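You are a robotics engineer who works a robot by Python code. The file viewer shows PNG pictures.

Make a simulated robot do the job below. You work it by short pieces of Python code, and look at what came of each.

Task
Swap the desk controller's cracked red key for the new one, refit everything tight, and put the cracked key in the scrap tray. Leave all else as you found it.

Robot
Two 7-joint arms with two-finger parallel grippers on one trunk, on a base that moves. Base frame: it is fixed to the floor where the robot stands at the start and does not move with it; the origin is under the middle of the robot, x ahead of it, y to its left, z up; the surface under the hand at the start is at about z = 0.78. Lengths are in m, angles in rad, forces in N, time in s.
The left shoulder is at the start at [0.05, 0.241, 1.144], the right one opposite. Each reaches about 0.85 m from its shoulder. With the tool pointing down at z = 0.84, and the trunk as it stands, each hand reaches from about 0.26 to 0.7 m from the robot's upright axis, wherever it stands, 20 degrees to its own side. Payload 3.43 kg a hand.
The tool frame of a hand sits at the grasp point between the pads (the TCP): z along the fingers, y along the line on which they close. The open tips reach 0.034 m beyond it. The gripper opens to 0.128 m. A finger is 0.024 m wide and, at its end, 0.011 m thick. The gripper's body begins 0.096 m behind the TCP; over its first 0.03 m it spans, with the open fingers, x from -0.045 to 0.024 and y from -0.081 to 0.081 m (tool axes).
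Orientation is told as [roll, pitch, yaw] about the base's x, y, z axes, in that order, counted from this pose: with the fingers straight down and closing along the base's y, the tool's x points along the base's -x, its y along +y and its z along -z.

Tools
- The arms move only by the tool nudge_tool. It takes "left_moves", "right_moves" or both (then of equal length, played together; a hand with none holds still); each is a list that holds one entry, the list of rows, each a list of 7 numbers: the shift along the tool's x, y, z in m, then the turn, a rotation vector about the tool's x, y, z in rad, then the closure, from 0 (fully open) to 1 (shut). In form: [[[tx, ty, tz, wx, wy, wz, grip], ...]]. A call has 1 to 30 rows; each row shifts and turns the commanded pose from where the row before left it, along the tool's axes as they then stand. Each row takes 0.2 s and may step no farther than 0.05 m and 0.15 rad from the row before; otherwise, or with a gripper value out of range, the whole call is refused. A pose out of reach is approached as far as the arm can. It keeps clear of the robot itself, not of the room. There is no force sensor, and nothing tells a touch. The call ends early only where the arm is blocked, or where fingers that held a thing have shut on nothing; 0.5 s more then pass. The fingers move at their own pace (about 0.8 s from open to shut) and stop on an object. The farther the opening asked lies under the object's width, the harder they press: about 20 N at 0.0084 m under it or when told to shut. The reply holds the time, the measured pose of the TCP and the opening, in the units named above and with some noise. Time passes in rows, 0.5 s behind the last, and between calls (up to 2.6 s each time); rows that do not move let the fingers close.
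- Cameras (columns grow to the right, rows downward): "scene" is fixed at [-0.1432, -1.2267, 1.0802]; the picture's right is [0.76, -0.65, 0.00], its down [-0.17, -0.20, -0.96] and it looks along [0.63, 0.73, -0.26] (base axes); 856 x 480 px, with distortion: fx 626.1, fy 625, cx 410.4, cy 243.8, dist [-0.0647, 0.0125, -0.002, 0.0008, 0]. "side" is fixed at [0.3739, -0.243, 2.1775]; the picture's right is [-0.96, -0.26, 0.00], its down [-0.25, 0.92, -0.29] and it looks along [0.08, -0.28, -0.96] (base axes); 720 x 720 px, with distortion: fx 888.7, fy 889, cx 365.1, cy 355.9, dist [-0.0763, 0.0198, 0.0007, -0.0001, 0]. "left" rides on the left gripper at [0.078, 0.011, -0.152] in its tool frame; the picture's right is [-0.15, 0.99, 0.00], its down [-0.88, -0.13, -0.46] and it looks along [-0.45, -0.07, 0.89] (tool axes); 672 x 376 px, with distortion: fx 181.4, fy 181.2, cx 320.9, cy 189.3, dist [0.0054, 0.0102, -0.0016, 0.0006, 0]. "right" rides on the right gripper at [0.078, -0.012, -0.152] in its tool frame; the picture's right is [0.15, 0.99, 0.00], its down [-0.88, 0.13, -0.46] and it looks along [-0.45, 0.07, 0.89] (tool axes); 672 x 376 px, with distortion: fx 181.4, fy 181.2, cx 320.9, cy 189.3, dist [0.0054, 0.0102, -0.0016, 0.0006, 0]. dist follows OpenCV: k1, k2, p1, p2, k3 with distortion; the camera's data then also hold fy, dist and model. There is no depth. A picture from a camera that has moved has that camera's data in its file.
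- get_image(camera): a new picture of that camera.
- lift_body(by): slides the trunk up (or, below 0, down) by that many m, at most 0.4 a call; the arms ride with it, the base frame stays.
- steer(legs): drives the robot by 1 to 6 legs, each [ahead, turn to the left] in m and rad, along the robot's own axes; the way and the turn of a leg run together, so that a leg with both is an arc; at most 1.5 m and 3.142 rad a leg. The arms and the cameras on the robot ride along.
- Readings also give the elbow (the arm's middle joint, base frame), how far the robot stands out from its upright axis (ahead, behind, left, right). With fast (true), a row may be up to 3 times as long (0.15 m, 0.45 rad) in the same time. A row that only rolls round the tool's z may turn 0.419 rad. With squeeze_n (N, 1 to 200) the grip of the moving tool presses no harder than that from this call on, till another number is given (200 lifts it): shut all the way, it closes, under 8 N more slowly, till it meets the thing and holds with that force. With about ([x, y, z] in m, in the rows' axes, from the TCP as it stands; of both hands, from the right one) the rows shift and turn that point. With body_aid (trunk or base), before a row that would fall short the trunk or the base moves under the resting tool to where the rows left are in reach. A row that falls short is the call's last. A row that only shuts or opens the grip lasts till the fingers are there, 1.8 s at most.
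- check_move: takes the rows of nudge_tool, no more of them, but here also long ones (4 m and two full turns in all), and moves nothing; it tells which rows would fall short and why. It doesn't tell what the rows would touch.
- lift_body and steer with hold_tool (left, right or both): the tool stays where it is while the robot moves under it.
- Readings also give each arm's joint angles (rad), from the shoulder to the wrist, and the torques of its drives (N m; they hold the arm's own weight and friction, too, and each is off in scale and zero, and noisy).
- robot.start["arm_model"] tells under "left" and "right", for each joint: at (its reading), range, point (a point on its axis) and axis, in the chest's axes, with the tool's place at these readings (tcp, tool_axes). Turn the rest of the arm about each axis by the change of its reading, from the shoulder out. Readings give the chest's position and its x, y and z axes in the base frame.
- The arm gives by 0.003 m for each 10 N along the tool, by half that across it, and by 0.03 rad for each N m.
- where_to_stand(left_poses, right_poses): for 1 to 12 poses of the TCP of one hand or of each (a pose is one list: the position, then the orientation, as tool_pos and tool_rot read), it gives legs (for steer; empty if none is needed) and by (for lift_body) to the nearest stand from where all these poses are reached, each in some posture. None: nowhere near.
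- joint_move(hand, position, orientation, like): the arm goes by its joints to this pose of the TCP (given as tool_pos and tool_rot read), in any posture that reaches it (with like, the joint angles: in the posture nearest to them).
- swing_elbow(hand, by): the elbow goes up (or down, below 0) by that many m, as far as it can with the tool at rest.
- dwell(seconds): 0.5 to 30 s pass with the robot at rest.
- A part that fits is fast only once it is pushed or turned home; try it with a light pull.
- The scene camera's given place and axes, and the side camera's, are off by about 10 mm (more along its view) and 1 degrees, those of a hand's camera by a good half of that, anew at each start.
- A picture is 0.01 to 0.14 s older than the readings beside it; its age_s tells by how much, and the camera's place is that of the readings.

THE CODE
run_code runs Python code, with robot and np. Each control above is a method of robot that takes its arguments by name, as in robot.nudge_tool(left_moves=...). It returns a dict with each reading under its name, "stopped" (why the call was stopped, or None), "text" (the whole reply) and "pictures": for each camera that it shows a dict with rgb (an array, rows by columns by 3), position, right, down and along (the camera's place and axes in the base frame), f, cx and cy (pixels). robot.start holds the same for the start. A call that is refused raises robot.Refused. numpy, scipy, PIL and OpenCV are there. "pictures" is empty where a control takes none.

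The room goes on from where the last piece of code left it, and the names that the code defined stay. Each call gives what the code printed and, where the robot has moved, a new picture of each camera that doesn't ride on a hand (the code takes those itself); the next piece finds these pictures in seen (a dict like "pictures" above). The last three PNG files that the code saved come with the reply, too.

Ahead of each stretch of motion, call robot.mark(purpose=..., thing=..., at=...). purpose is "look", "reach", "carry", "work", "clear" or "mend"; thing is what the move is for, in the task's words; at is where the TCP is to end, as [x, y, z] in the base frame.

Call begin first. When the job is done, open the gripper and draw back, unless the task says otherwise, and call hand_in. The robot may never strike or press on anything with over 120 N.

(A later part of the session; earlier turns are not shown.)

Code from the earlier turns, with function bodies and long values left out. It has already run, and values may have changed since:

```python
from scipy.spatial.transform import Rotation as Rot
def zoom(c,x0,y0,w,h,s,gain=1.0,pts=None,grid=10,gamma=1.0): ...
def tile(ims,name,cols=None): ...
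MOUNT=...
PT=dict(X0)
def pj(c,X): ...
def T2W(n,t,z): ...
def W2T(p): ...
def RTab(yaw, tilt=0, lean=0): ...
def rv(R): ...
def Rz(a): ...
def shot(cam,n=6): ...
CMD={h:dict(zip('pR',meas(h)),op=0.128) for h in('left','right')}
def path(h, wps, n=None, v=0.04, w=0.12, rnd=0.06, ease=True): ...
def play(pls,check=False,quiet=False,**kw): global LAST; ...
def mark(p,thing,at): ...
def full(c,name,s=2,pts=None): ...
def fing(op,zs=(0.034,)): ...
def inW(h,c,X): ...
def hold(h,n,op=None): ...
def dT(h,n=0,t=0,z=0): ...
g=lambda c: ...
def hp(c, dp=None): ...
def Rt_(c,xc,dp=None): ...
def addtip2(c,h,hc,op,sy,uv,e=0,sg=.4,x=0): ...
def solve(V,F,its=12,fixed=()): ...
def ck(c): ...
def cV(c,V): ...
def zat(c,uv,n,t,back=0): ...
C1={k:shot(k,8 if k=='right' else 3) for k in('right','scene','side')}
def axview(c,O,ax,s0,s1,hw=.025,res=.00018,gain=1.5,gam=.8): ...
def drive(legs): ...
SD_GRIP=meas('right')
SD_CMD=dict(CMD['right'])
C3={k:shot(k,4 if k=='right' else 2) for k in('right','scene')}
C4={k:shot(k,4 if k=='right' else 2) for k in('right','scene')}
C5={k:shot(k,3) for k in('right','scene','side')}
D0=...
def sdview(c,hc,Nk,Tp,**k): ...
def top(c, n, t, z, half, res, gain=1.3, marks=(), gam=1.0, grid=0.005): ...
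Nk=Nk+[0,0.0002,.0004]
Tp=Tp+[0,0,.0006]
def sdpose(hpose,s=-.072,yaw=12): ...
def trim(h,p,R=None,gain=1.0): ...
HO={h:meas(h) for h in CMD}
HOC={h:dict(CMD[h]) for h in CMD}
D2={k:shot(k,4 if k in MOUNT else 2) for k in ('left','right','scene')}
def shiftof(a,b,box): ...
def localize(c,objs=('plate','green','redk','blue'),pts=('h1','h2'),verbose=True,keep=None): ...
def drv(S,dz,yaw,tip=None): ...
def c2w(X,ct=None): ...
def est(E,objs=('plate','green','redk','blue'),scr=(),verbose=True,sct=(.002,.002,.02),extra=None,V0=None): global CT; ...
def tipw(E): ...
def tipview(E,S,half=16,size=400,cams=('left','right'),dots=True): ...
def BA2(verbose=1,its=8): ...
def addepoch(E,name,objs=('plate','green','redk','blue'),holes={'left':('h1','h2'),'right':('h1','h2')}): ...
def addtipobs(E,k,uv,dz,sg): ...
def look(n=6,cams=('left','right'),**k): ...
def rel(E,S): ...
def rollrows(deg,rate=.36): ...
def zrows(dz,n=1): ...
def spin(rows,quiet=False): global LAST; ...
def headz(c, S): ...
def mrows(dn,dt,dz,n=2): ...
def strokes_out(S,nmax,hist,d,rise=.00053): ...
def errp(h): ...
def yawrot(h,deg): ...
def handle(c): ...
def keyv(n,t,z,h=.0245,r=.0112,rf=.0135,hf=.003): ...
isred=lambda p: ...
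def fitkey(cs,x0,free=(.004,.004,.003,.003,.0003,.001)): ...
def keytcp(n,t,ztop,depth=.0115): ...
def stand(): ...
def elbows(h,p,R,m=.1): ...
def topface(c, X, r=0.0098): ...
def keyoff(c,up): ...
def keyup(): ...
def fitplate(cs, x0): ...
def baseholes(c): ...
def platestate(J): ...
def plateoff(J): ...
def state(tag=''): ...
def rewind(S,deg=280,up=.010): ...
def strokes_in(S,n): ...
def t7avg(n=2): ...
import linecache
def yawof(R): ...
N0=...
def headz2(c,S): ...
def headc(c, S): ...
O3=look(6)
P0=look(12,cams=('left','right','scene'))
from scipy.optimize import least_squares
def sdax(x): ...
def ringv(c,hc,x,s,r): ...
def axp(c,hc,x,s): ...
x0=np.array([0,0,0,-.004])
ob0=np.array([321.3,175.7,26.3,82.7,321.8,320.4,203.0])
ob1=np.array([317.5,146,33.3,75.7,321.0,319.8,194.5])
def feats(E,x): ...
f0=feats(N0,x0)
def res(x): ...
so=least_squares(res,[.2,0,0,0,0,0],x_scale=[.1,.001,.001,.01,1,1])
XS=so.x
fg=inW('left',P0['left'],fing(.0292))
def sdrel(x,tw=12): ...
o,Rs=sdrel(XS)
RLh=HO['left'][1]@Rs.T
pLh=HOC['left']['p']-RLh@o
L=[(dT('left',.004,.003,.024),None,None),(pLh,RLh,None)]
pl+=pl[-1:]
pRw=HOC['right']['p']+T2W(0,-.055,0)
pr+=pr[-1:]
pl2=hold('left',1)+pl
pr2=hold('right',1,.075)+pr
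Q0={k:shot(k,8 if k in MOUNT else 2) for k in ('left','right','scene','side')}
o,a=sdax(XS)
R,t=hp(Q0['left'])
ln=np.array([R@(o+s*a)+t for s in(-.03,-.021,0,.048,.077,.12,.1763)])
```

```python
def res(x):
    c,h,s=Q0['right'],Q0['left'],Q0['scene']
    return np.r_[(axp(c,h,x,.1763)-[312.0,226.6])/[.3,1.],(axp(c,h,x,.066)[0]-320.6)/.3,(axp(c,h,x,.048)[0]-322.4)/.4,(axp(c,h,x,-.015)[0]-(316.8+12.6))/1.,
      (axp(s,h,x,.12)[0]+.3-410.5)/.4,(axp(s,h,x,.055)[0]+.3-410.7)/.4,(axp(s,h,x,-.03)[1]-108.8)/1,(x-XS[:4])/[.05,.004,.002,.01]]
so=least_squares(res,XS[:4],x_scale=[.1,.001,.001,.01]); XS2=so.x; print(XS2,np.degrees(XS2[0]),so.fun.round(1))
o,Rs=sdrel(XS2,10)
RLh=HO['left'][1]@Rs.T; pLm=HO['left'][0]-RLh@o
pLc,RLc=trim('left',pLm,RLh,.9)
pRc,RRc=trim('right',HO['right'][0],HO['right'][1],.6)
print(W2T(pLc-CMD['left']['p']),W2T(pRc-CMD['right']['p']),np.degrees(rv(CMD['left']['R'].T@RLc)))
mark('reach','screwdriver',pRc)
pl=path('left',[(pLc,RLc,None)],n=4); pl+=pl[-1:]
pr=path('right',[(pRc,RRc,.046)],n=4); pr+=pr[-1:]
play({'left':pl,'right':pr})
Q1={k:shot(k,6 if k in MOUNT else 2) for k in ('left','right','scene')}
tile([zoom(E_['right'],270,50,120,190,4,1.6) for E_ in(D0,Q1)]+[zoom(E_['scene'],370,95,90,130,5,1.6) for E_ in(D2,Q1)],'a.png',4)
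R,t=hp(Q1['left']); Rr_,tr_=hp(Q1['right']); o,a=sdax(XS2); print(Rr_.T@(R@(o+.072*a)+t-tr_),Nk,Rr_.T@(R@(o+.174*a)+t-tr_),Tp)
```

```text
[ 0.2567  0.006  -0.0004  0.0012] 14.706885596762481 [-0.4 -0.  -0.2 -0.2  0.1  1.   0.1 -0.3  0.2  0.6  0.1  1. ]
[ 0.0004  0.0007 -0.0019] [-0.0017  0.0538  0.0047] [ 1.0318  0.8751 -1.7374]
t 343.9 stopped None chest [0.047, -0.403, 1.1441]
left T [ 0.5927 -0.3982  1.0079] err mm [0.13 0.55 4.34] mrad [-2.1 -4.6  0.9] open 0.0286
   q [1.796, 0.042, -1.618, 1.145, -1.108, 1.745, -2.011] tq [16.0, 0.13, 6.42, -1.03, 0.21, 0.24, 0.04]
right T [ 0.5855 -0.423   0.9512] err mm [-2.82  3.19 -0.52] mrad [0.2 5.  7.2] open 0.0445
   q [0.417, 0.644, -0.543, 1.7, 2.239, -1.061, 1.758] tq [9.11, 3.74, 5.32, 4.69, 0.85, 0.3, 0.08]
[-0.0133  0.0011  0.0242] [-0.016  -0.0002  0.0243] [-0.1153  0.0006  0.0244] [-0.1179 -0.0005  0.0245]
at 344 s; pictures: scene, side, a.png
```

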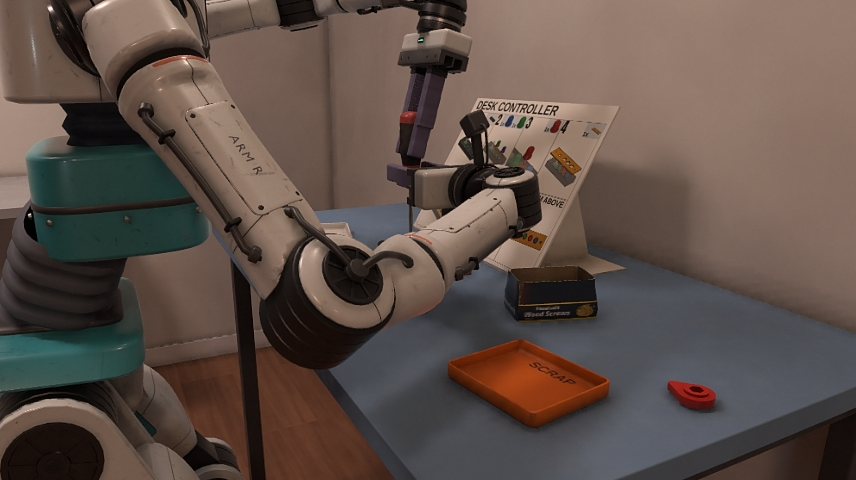

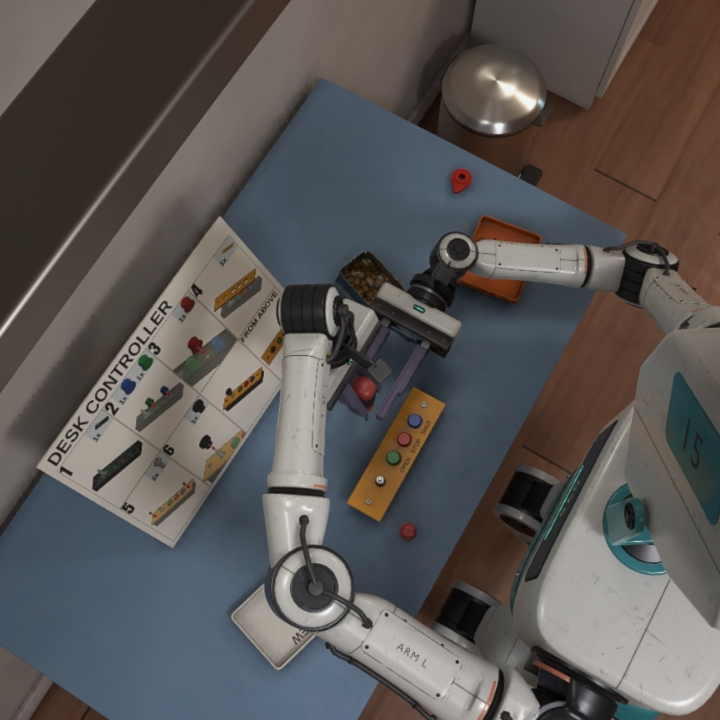

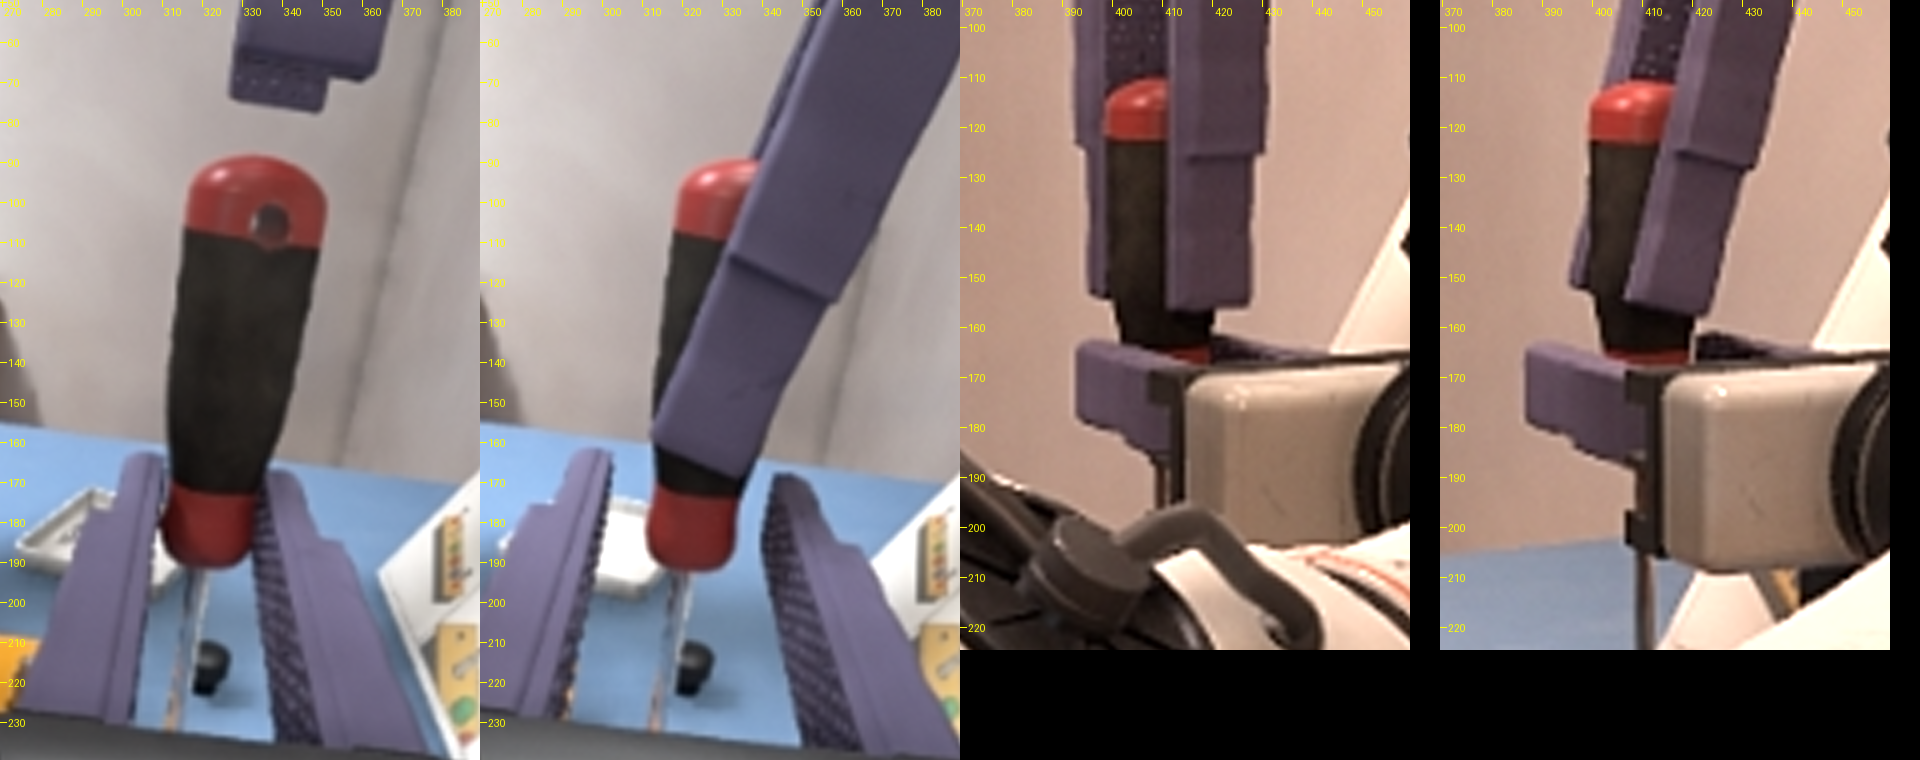

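```python
p_=dT('right',.0012,0,.0003)
play({'right':[(p_,CMD['right']['R'],.040),(p_,CMD['right']['R'],.012)]})
if .024<LAST['right_opening']<.030:
    mark('clear','screwdriver',dT('left',0,0,.08))
    play({'left':hold('left',1,.052)})
Q2={k:shot(k,6 if k in MOUNT else 2) for k in ('left','right','scene')}
print(LAST['right_opening'])
tile([zoom(E_['right'],270,50,120,190,4,1.6) for E_ in(D0,Q2)]+[zoom(Q2['left'],260,120,120,120,4,1.5)],'a.png',4)
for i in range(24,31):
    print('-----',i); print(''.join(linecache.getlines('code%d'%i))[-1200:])
```

```text
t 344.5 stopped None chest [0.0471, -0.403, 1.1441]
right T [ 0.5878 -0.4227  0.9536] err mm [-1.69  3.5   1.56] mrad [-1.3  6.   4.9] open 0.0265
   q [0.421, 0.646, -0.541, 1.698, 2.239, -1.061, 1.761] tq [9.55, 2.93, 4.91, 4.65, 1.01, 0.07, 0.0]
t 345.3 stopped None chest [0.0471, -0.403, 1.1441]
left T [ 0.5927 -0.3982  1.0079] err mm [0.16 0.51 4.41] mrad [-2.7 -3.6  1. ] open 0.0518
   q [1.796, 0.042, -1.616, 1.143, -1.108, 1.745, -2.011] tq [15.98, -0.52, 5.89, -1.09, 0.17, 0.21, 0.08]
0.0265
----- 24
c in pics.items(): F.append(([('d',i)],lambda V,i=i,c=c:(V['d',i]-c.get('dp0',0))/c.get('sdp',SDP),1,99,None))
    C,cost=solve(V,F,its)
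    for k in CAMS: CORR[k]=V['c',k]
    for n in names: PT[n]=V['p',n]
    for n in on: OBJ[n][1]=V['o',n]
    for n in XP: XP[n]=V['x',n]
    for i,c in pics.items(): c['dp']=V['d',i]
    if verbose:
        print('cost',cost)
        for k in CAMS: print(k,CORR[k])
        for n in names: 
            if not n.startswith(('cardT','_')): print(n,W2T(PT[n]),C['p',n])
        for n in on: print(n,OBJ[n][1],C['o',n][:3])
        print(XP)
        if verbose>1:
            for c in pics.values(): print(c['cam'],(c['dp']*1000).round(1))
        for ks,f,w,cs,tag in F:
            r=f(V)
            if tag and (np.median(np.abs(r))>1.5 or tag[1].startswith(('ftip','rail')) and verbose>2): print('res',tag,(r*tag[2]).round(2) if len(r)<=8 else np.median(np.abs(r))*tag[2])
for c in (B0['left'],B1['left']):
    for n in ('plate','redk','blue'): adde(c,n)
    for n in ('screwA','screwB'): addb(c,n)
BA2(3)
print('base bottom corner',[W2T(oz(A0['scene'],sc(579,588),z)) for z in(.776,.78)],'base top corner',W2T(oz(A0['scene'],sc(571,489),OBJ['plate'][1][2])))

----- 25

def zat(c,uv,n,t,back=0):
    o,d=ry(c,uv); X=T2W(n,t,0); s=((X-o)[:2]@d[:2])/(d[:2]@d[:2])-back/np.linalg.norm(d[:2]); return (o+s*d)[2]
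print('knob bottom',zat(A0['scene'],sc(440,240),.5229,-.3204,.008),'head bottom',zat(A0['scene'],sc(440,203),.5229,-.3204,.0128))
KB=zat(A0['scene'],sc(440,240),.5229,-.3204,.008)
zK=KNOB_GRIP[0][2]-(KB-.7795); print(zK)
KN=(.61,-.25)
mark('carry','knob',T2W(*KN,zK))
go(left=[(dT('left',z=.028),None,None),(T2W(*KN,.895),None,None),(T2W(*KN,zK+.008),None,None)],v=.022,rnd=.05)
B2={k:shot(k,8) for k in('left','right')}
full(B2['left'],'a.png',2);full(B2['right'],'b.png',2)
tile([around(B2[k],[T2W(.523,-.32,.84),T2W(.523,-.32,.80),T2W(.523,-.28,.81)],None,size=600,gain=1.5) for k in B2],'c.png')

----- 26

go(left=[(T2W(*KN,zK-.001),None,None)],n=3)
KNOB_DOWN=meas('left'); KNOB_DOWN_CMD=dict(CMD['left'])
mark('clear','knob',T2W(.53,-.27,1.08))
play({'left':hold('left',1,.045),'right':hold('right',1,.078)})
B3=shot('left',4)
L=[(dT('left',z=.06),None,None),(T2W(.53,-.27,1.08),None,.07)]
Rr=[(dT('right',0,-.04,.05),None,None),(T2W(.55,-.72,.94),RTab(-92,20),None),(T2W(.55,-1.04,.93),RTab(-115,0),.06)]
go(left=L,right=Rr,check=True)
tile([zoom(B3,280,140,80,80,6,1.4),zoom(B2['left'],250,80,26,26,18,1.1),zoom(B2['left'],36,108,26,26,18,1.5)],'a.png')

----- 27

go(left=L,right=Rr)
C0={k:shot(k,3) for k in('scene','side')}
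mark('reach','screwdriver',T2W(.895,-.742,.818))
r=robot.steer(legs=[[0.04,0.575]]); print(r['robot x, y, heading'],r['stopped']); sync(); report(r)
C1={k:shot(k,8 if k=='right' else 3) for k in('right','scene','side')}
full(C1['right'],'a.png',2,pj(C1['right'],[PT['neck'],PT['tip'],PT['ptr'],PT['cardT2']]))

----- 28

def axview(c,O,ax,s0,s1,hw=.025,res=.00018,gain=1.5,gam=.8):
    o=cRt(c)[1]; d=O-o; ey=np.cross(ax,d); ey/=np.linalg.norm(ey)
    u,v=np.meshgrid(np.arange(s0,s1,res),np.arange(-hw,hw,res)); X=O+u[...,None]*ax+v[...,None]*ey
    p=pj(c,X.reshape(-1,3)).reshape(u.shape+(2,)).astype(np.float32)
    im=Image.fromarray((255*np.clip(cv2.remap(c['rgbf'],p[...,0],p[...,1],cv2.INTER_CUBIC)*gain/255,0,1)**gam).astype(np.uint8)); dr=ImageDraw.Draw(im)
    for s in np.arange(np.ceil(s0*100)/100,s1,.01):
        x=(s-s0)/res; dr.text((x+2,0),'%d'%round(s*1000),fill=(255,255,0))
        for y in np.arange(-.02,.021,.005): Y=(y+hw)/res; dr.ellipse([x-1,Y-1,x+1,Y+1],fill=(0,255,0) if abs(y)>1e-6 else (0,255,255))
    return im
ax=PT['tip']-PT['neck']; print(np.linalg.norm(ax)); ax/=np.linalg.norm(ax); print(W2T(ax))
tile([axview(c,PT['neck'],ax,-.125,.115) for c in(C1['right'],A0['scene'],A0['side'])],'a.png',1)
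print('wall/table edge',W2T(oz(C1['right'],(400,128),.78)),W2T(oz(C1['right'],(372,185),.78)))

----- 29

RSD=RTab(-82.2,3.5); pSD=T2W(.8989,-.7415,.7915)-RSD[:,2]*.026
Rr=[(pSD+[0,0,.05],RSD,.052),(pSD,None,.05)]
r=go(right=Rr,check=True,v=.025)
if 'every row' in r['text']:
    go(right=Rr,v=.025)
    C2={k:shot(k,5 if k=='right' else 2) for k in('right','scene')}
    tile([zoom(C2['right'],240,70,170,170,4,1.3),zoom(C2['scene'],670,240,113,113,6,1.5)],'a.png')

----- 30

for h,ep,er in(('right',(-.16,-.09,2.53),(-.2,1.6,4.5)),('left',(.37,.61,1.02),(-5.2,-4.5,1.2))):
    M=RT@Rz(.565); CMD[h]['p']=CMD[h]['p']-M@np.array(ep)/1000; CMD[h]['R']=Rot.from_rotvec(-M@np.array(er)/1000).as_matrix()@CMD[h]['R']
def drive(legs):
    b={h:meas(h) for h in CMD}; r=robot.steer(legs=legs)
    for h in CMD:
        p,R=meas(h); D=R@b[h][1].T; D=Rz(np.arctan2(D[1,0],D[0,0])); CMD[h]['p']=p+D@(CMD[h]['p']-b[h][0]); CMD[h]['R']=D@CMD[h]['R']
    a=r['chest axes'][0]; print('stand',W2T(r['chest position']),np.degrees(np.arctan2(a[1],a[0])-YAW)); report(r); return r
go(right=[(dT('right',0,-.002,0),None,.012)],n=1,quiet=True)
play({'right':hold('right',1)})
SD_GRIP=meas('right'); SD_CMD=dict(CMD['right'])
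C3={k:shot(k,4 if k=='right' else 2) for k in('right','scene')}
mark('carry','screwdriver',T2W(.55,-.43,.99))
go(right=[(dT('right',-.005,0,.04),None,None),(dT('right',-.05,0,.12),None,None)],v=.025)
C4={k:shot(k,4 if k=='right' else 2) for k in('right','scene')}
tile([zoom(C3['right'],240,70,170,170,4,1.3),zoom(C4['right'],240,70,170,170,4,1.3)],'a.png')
at 345 s; pictures: scene, side, a.png
```

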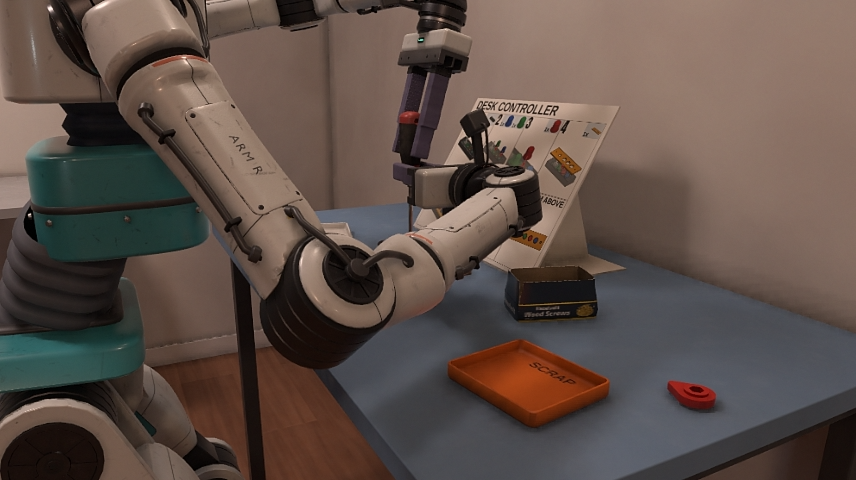

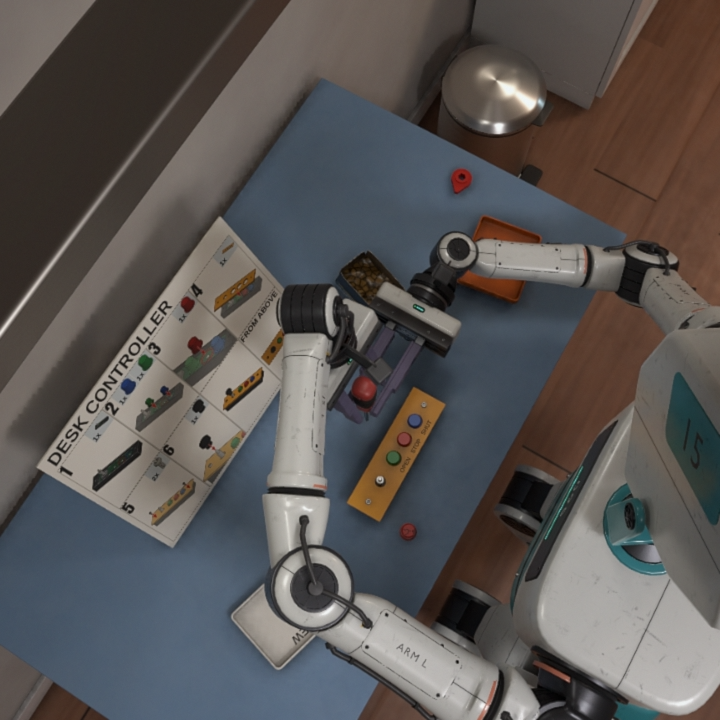

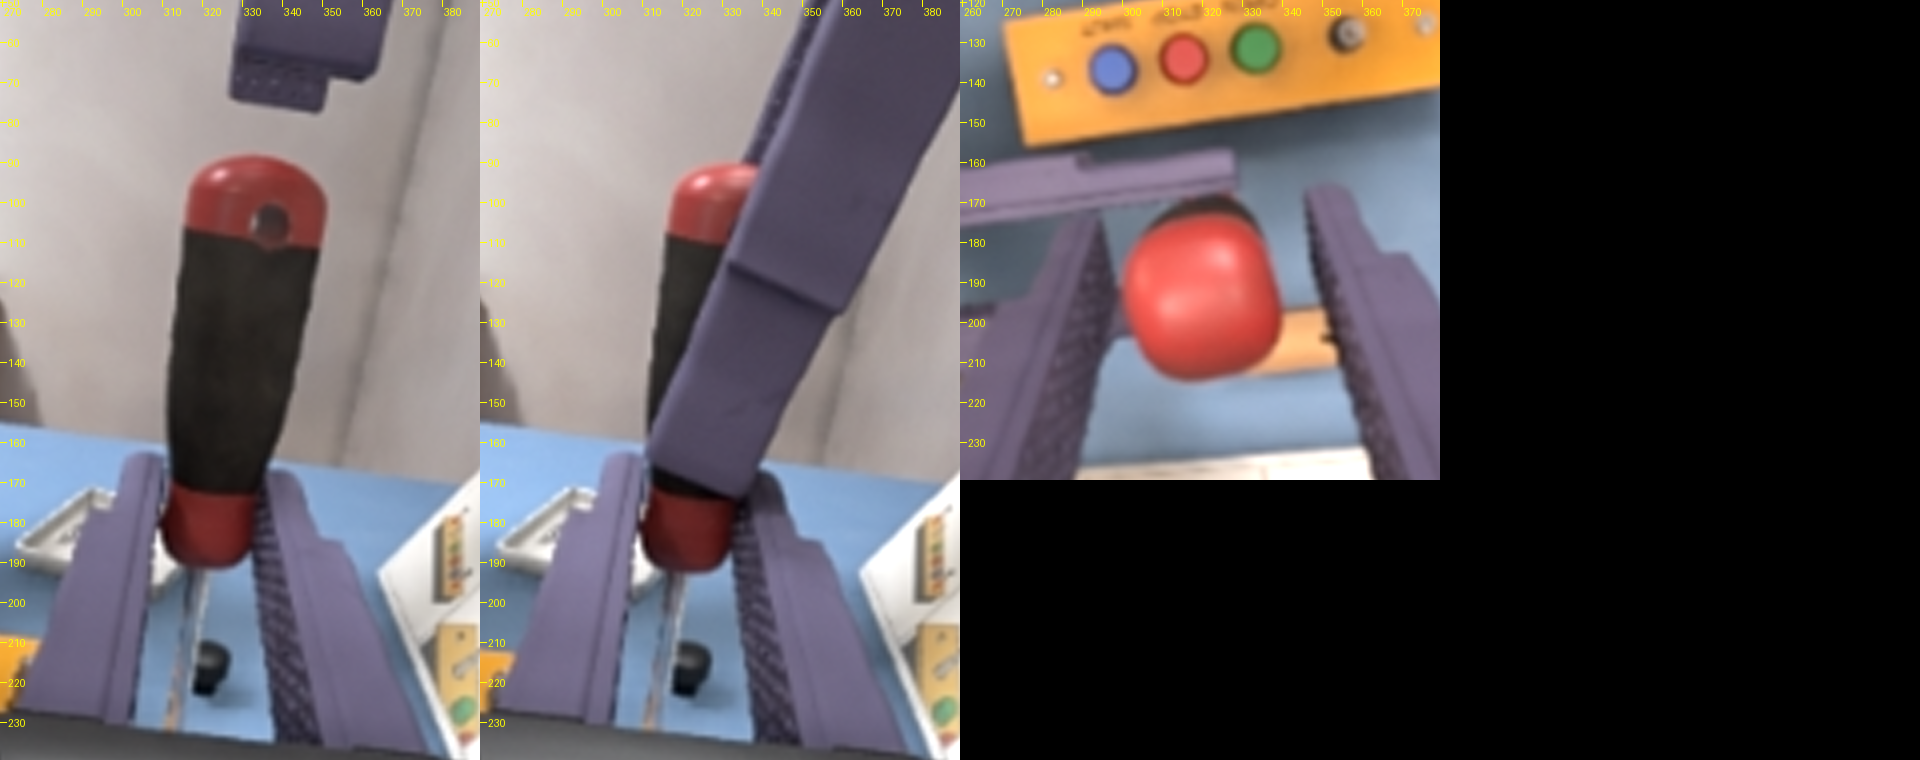

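```python
Rc5,tc5=hp(C5['right']); print(W2T(tc5),np.degrees(rv(RTab(-115,3.5).T@Rc5)))
mark('carry','screwdriver',SD_GRIP[0])
L=[(dT('left',.006,0,.085),None,None),(T2W(.53,-.27,1.08),RTab(0),.047)]
Rr=[(T2W(.55,-.70,.965),RTab(-95,50),None),(T2W(.512,-1.054,.93),RTab(-115,3.5),None)]
pr=hold('right',5)+path('right',Rr,v=.036)
pl=path('left',L,v=.03,rnd=.04); pl+=pl[-1:]*(len(pr)-len(pl))
print([round(float(x[0][2]),3) for x in pl[:8]],len(pr))
r=play({'left':pl,'right':pr},check=True)
if 'every row' in r['text']:
    play({'left':pl,'right':pr})
    if not LAST['stopped']:
        drive([[0.04,0.575]])
        R0={k:shot(k,6 if k=='right' else 2) for k in('right','scene','side')}
        full(R0['right'],'a.png',2,pj(R0['right'],[PT['neck'],PT['tip'],PT['ptr'],PT['cardT2']]))
        tile([zoom(C4['right'],240,70,170,170,4,1.3),zoom(R0['right'],240,70,170,170,4,1.3)],'b.png')
```

```text
[ 0.5023 -1.054   0.9364] [-1.7919  0.2307 -0.0984]
[1.015, 1.039, 1.066, 1.087, 1.087, 1.085, 1.084, 1.082] 24
24 rows: every row is in reach
t 350.7 stopped None chest [0.047, -0.403, 1.1436]
left T [ 0.5297 -0.2691  1.084 ] err mm [-0.33  0.9   3.97] mrad [-3.1 -2.8 -0.3] open 0.049
   q [2.066, 0.562, -1.58, 1.857, -1.096, 1.688, -1.829] tq [12.21, -1.91, 6.19, -2.36, -0.11, 0.06, 0.13]
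right T [ 0.5154 -1.0526  0.9316] err mm [3.36 1.42 1.6 ] mrad [6.2 3.8 3.4] open 0.0265
   q [0.71, 1.386, -0.377, 1.042, 1.332, -1.822, 1.562] tq [7.34, 11.96, 5.32, 1.78, -0.02, -0.09, -0.02]
stand [ 0.1868 -0.3671  1.1448] 33.404145617524314
t 352.8 stopped None chest [0.0854, -0.4029, 1.1448]
left T [ 0.448  -0.0681  1.0849] err mm [-0.77  0.57  3.97] mrad [-2.3 -7.2 -0.3] open 0.049
   q [2.065, 0.562, -1.578, 1.857, -1.096, 1.688, -1.829] tq [12.27, -1.73, 6.35, -2.41, -0.12, 0.09, 0.11]
right T [ 0.8595 -0.734   0.9303] err mm [2.04 3.02 1.6 ] mrad [0.7 4.1 3.4] open 0.0265
   q [0.7, 1.391, -0.375, 1.052, 1.34, -1.815, 1.569] tq [6.49, 12.67, 5.73, 2.01, 0.12, 0.07, 0.07]
at 353 s; pictures: scene, side, a.png, b.png
```

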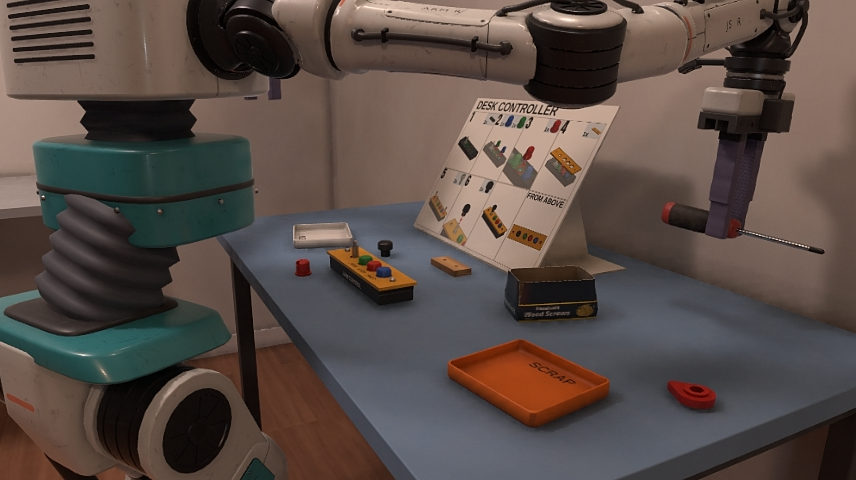

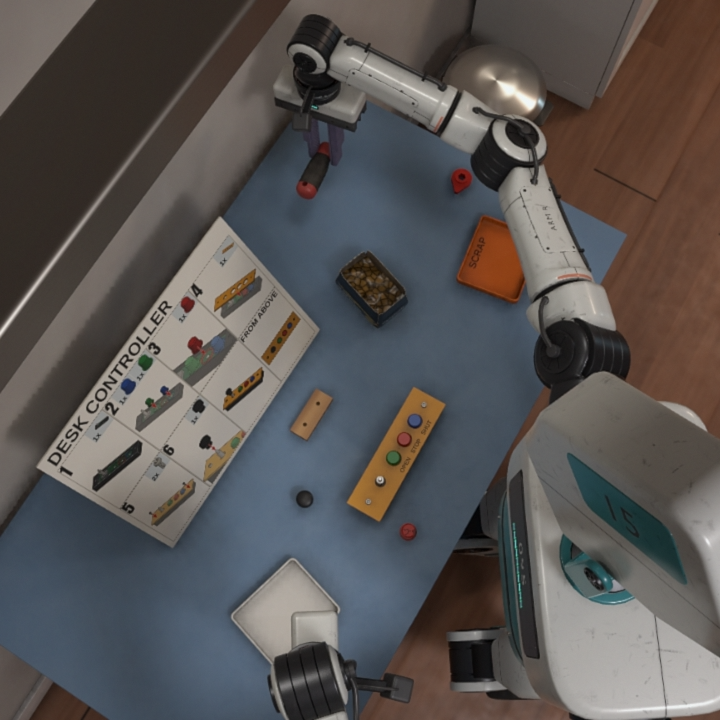

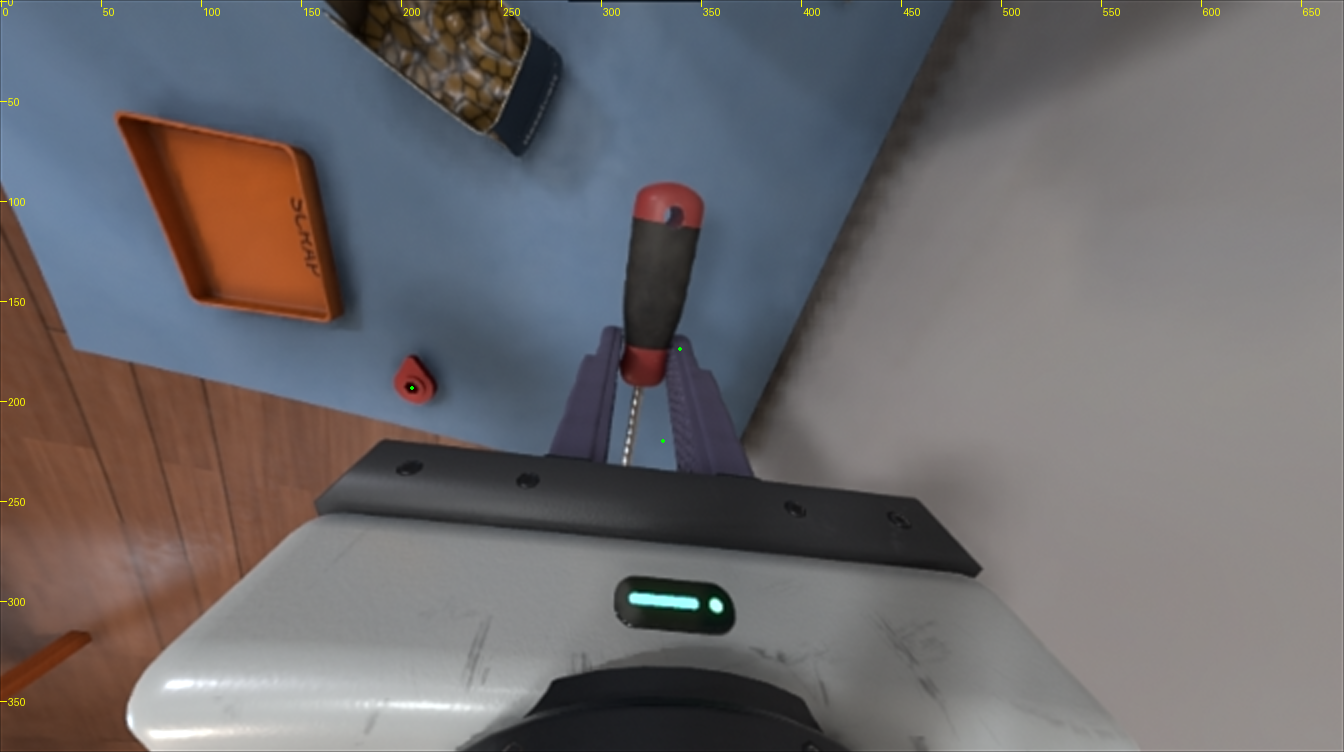

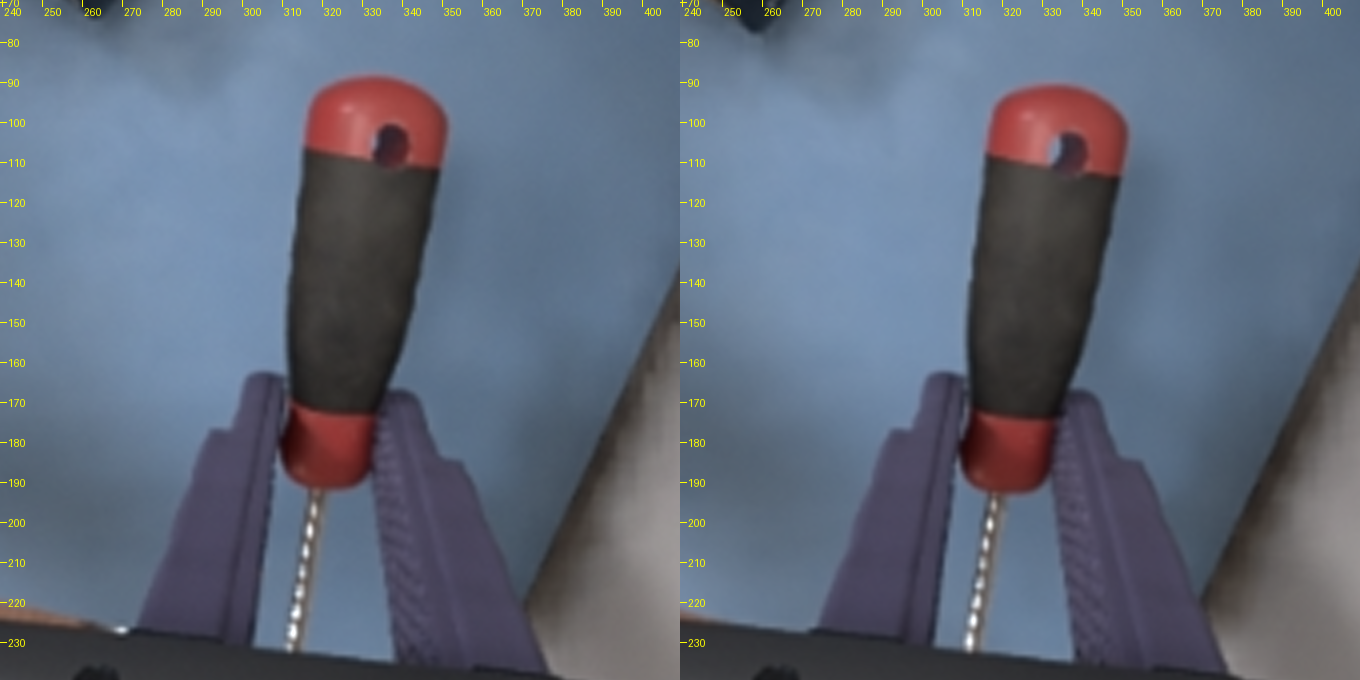

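```python
R0={k:shot(k,16) for k in('scene','side')}
tile([zoom(E_['scene'],322,234,100,76,9,1.7) for E_ in(C1,R0)],'a.png',2)
tile([zoom(E_['side'],340,380,112,146,6,1.5) for E_ in(C1,R0)],'b.png',2)
print(shiftof(C1['scene'],R0['scene'],(325,240,420,305)),shiftof(C1['side'],R0['side'],(342,383,450,525)))
```

```text
(0.9879, array([3.0834, 2.2323], dtype=float32)) (0.9943, array([ 3.9417, -6.1732], dtype=float32))
at 353 s; pictures: a.png, b.png
```

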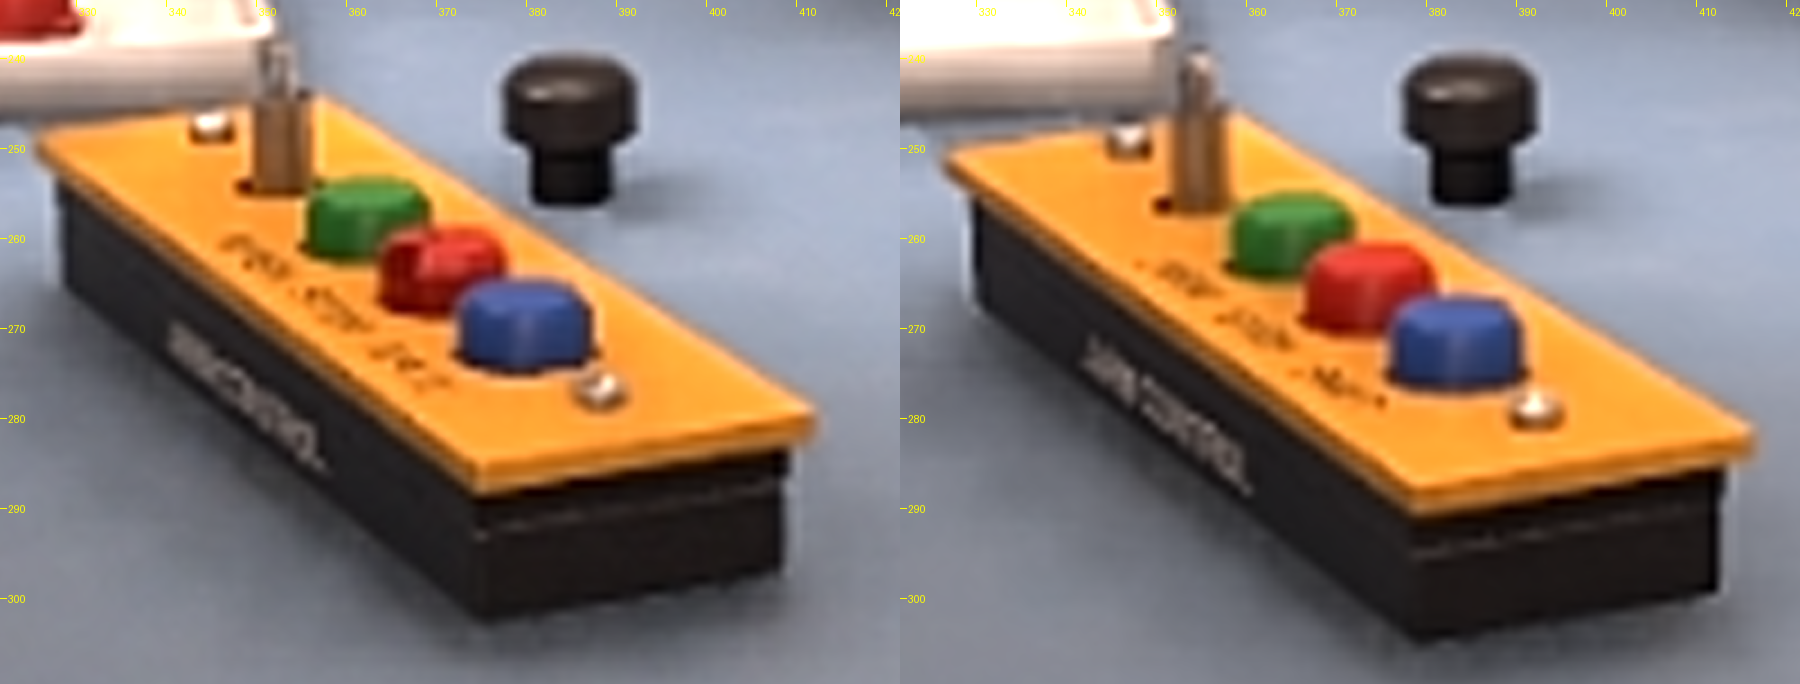

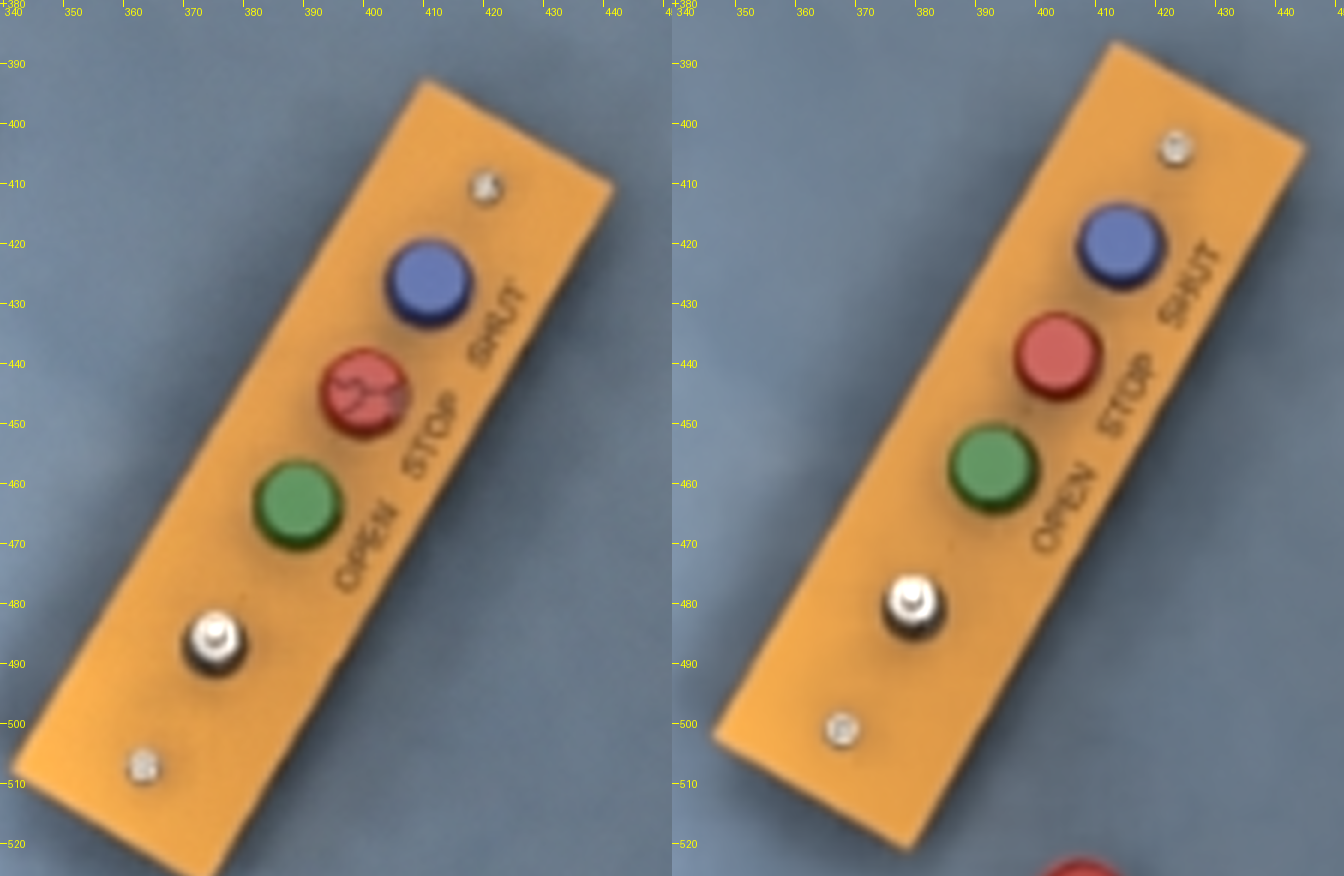

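```python
pS,RSd=SD_CMD['p'],SD_CMD['R']; print(W2T(pS),W2T(SD_GRIP[0]))
mark('carry','screwdriver',SD_GRIP[0])
Rr=[(pS+T2W(-.005,0,.04),RSd,None),(pS+T2W(0,0,.005),None,None)]
pr=path('right',Rr,v=.025)+[(pS+T2W(0,0,.002),RSd,.012),(pS+T2W(0,0,.0005),RSd,.012)]
r=play({'right':pr},check=True)
if 'every row' in r['text']:
    play({'right':pr})
    R1={k:shot(k,4) for k in('right','scene')}
    tile([zoom(E_['scene'],670,270,186,100,5,1.6) for E_ in(C3,R1)],'a.png',1)
```

```text
[ 0.899  -0.7449  0.8149] [ 0.8992 -0.7418  0.8153]
9 rows: every row is in reach
t 354.8 stopped None chest [0.0856, -0.4026, 1.1448]
Traceback (most recent call last):
  File "code122", line 7, in <module>
    play({'right':pr})
    ~~~~^^^^^^^^^^^^^^
  File "code11", line 47, in play
    if not quiet: report(r,list(pls))
                  ~~~~~~^^^^^^^^^^^^^
  File "code11", line 36, in report
    p,R=meas(h); LOG.append((h,p,R,np.array(r[h+'_tool_pos']),Rrpy(r[h+'_tool_rot'])))
                                                              ~~~~^^^^^^^^^^^^^^^^^^
  File "code6", line 24, in Rrpy
    def Rrpy(r): return Rot.from_euler('xyz',r).as_matrix()@R0
                        ~~~~~~~~~~~~~~~~~~~~~~~~~~~~~~~~~~~^~~
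ValueError: matmul: Input operand 1 does not have enough dimensions (has 0, gufunc core with signature (n?,k),(k,m?)->(n?,m?) requires 1)
at 355 s; pictures: scene, side
```

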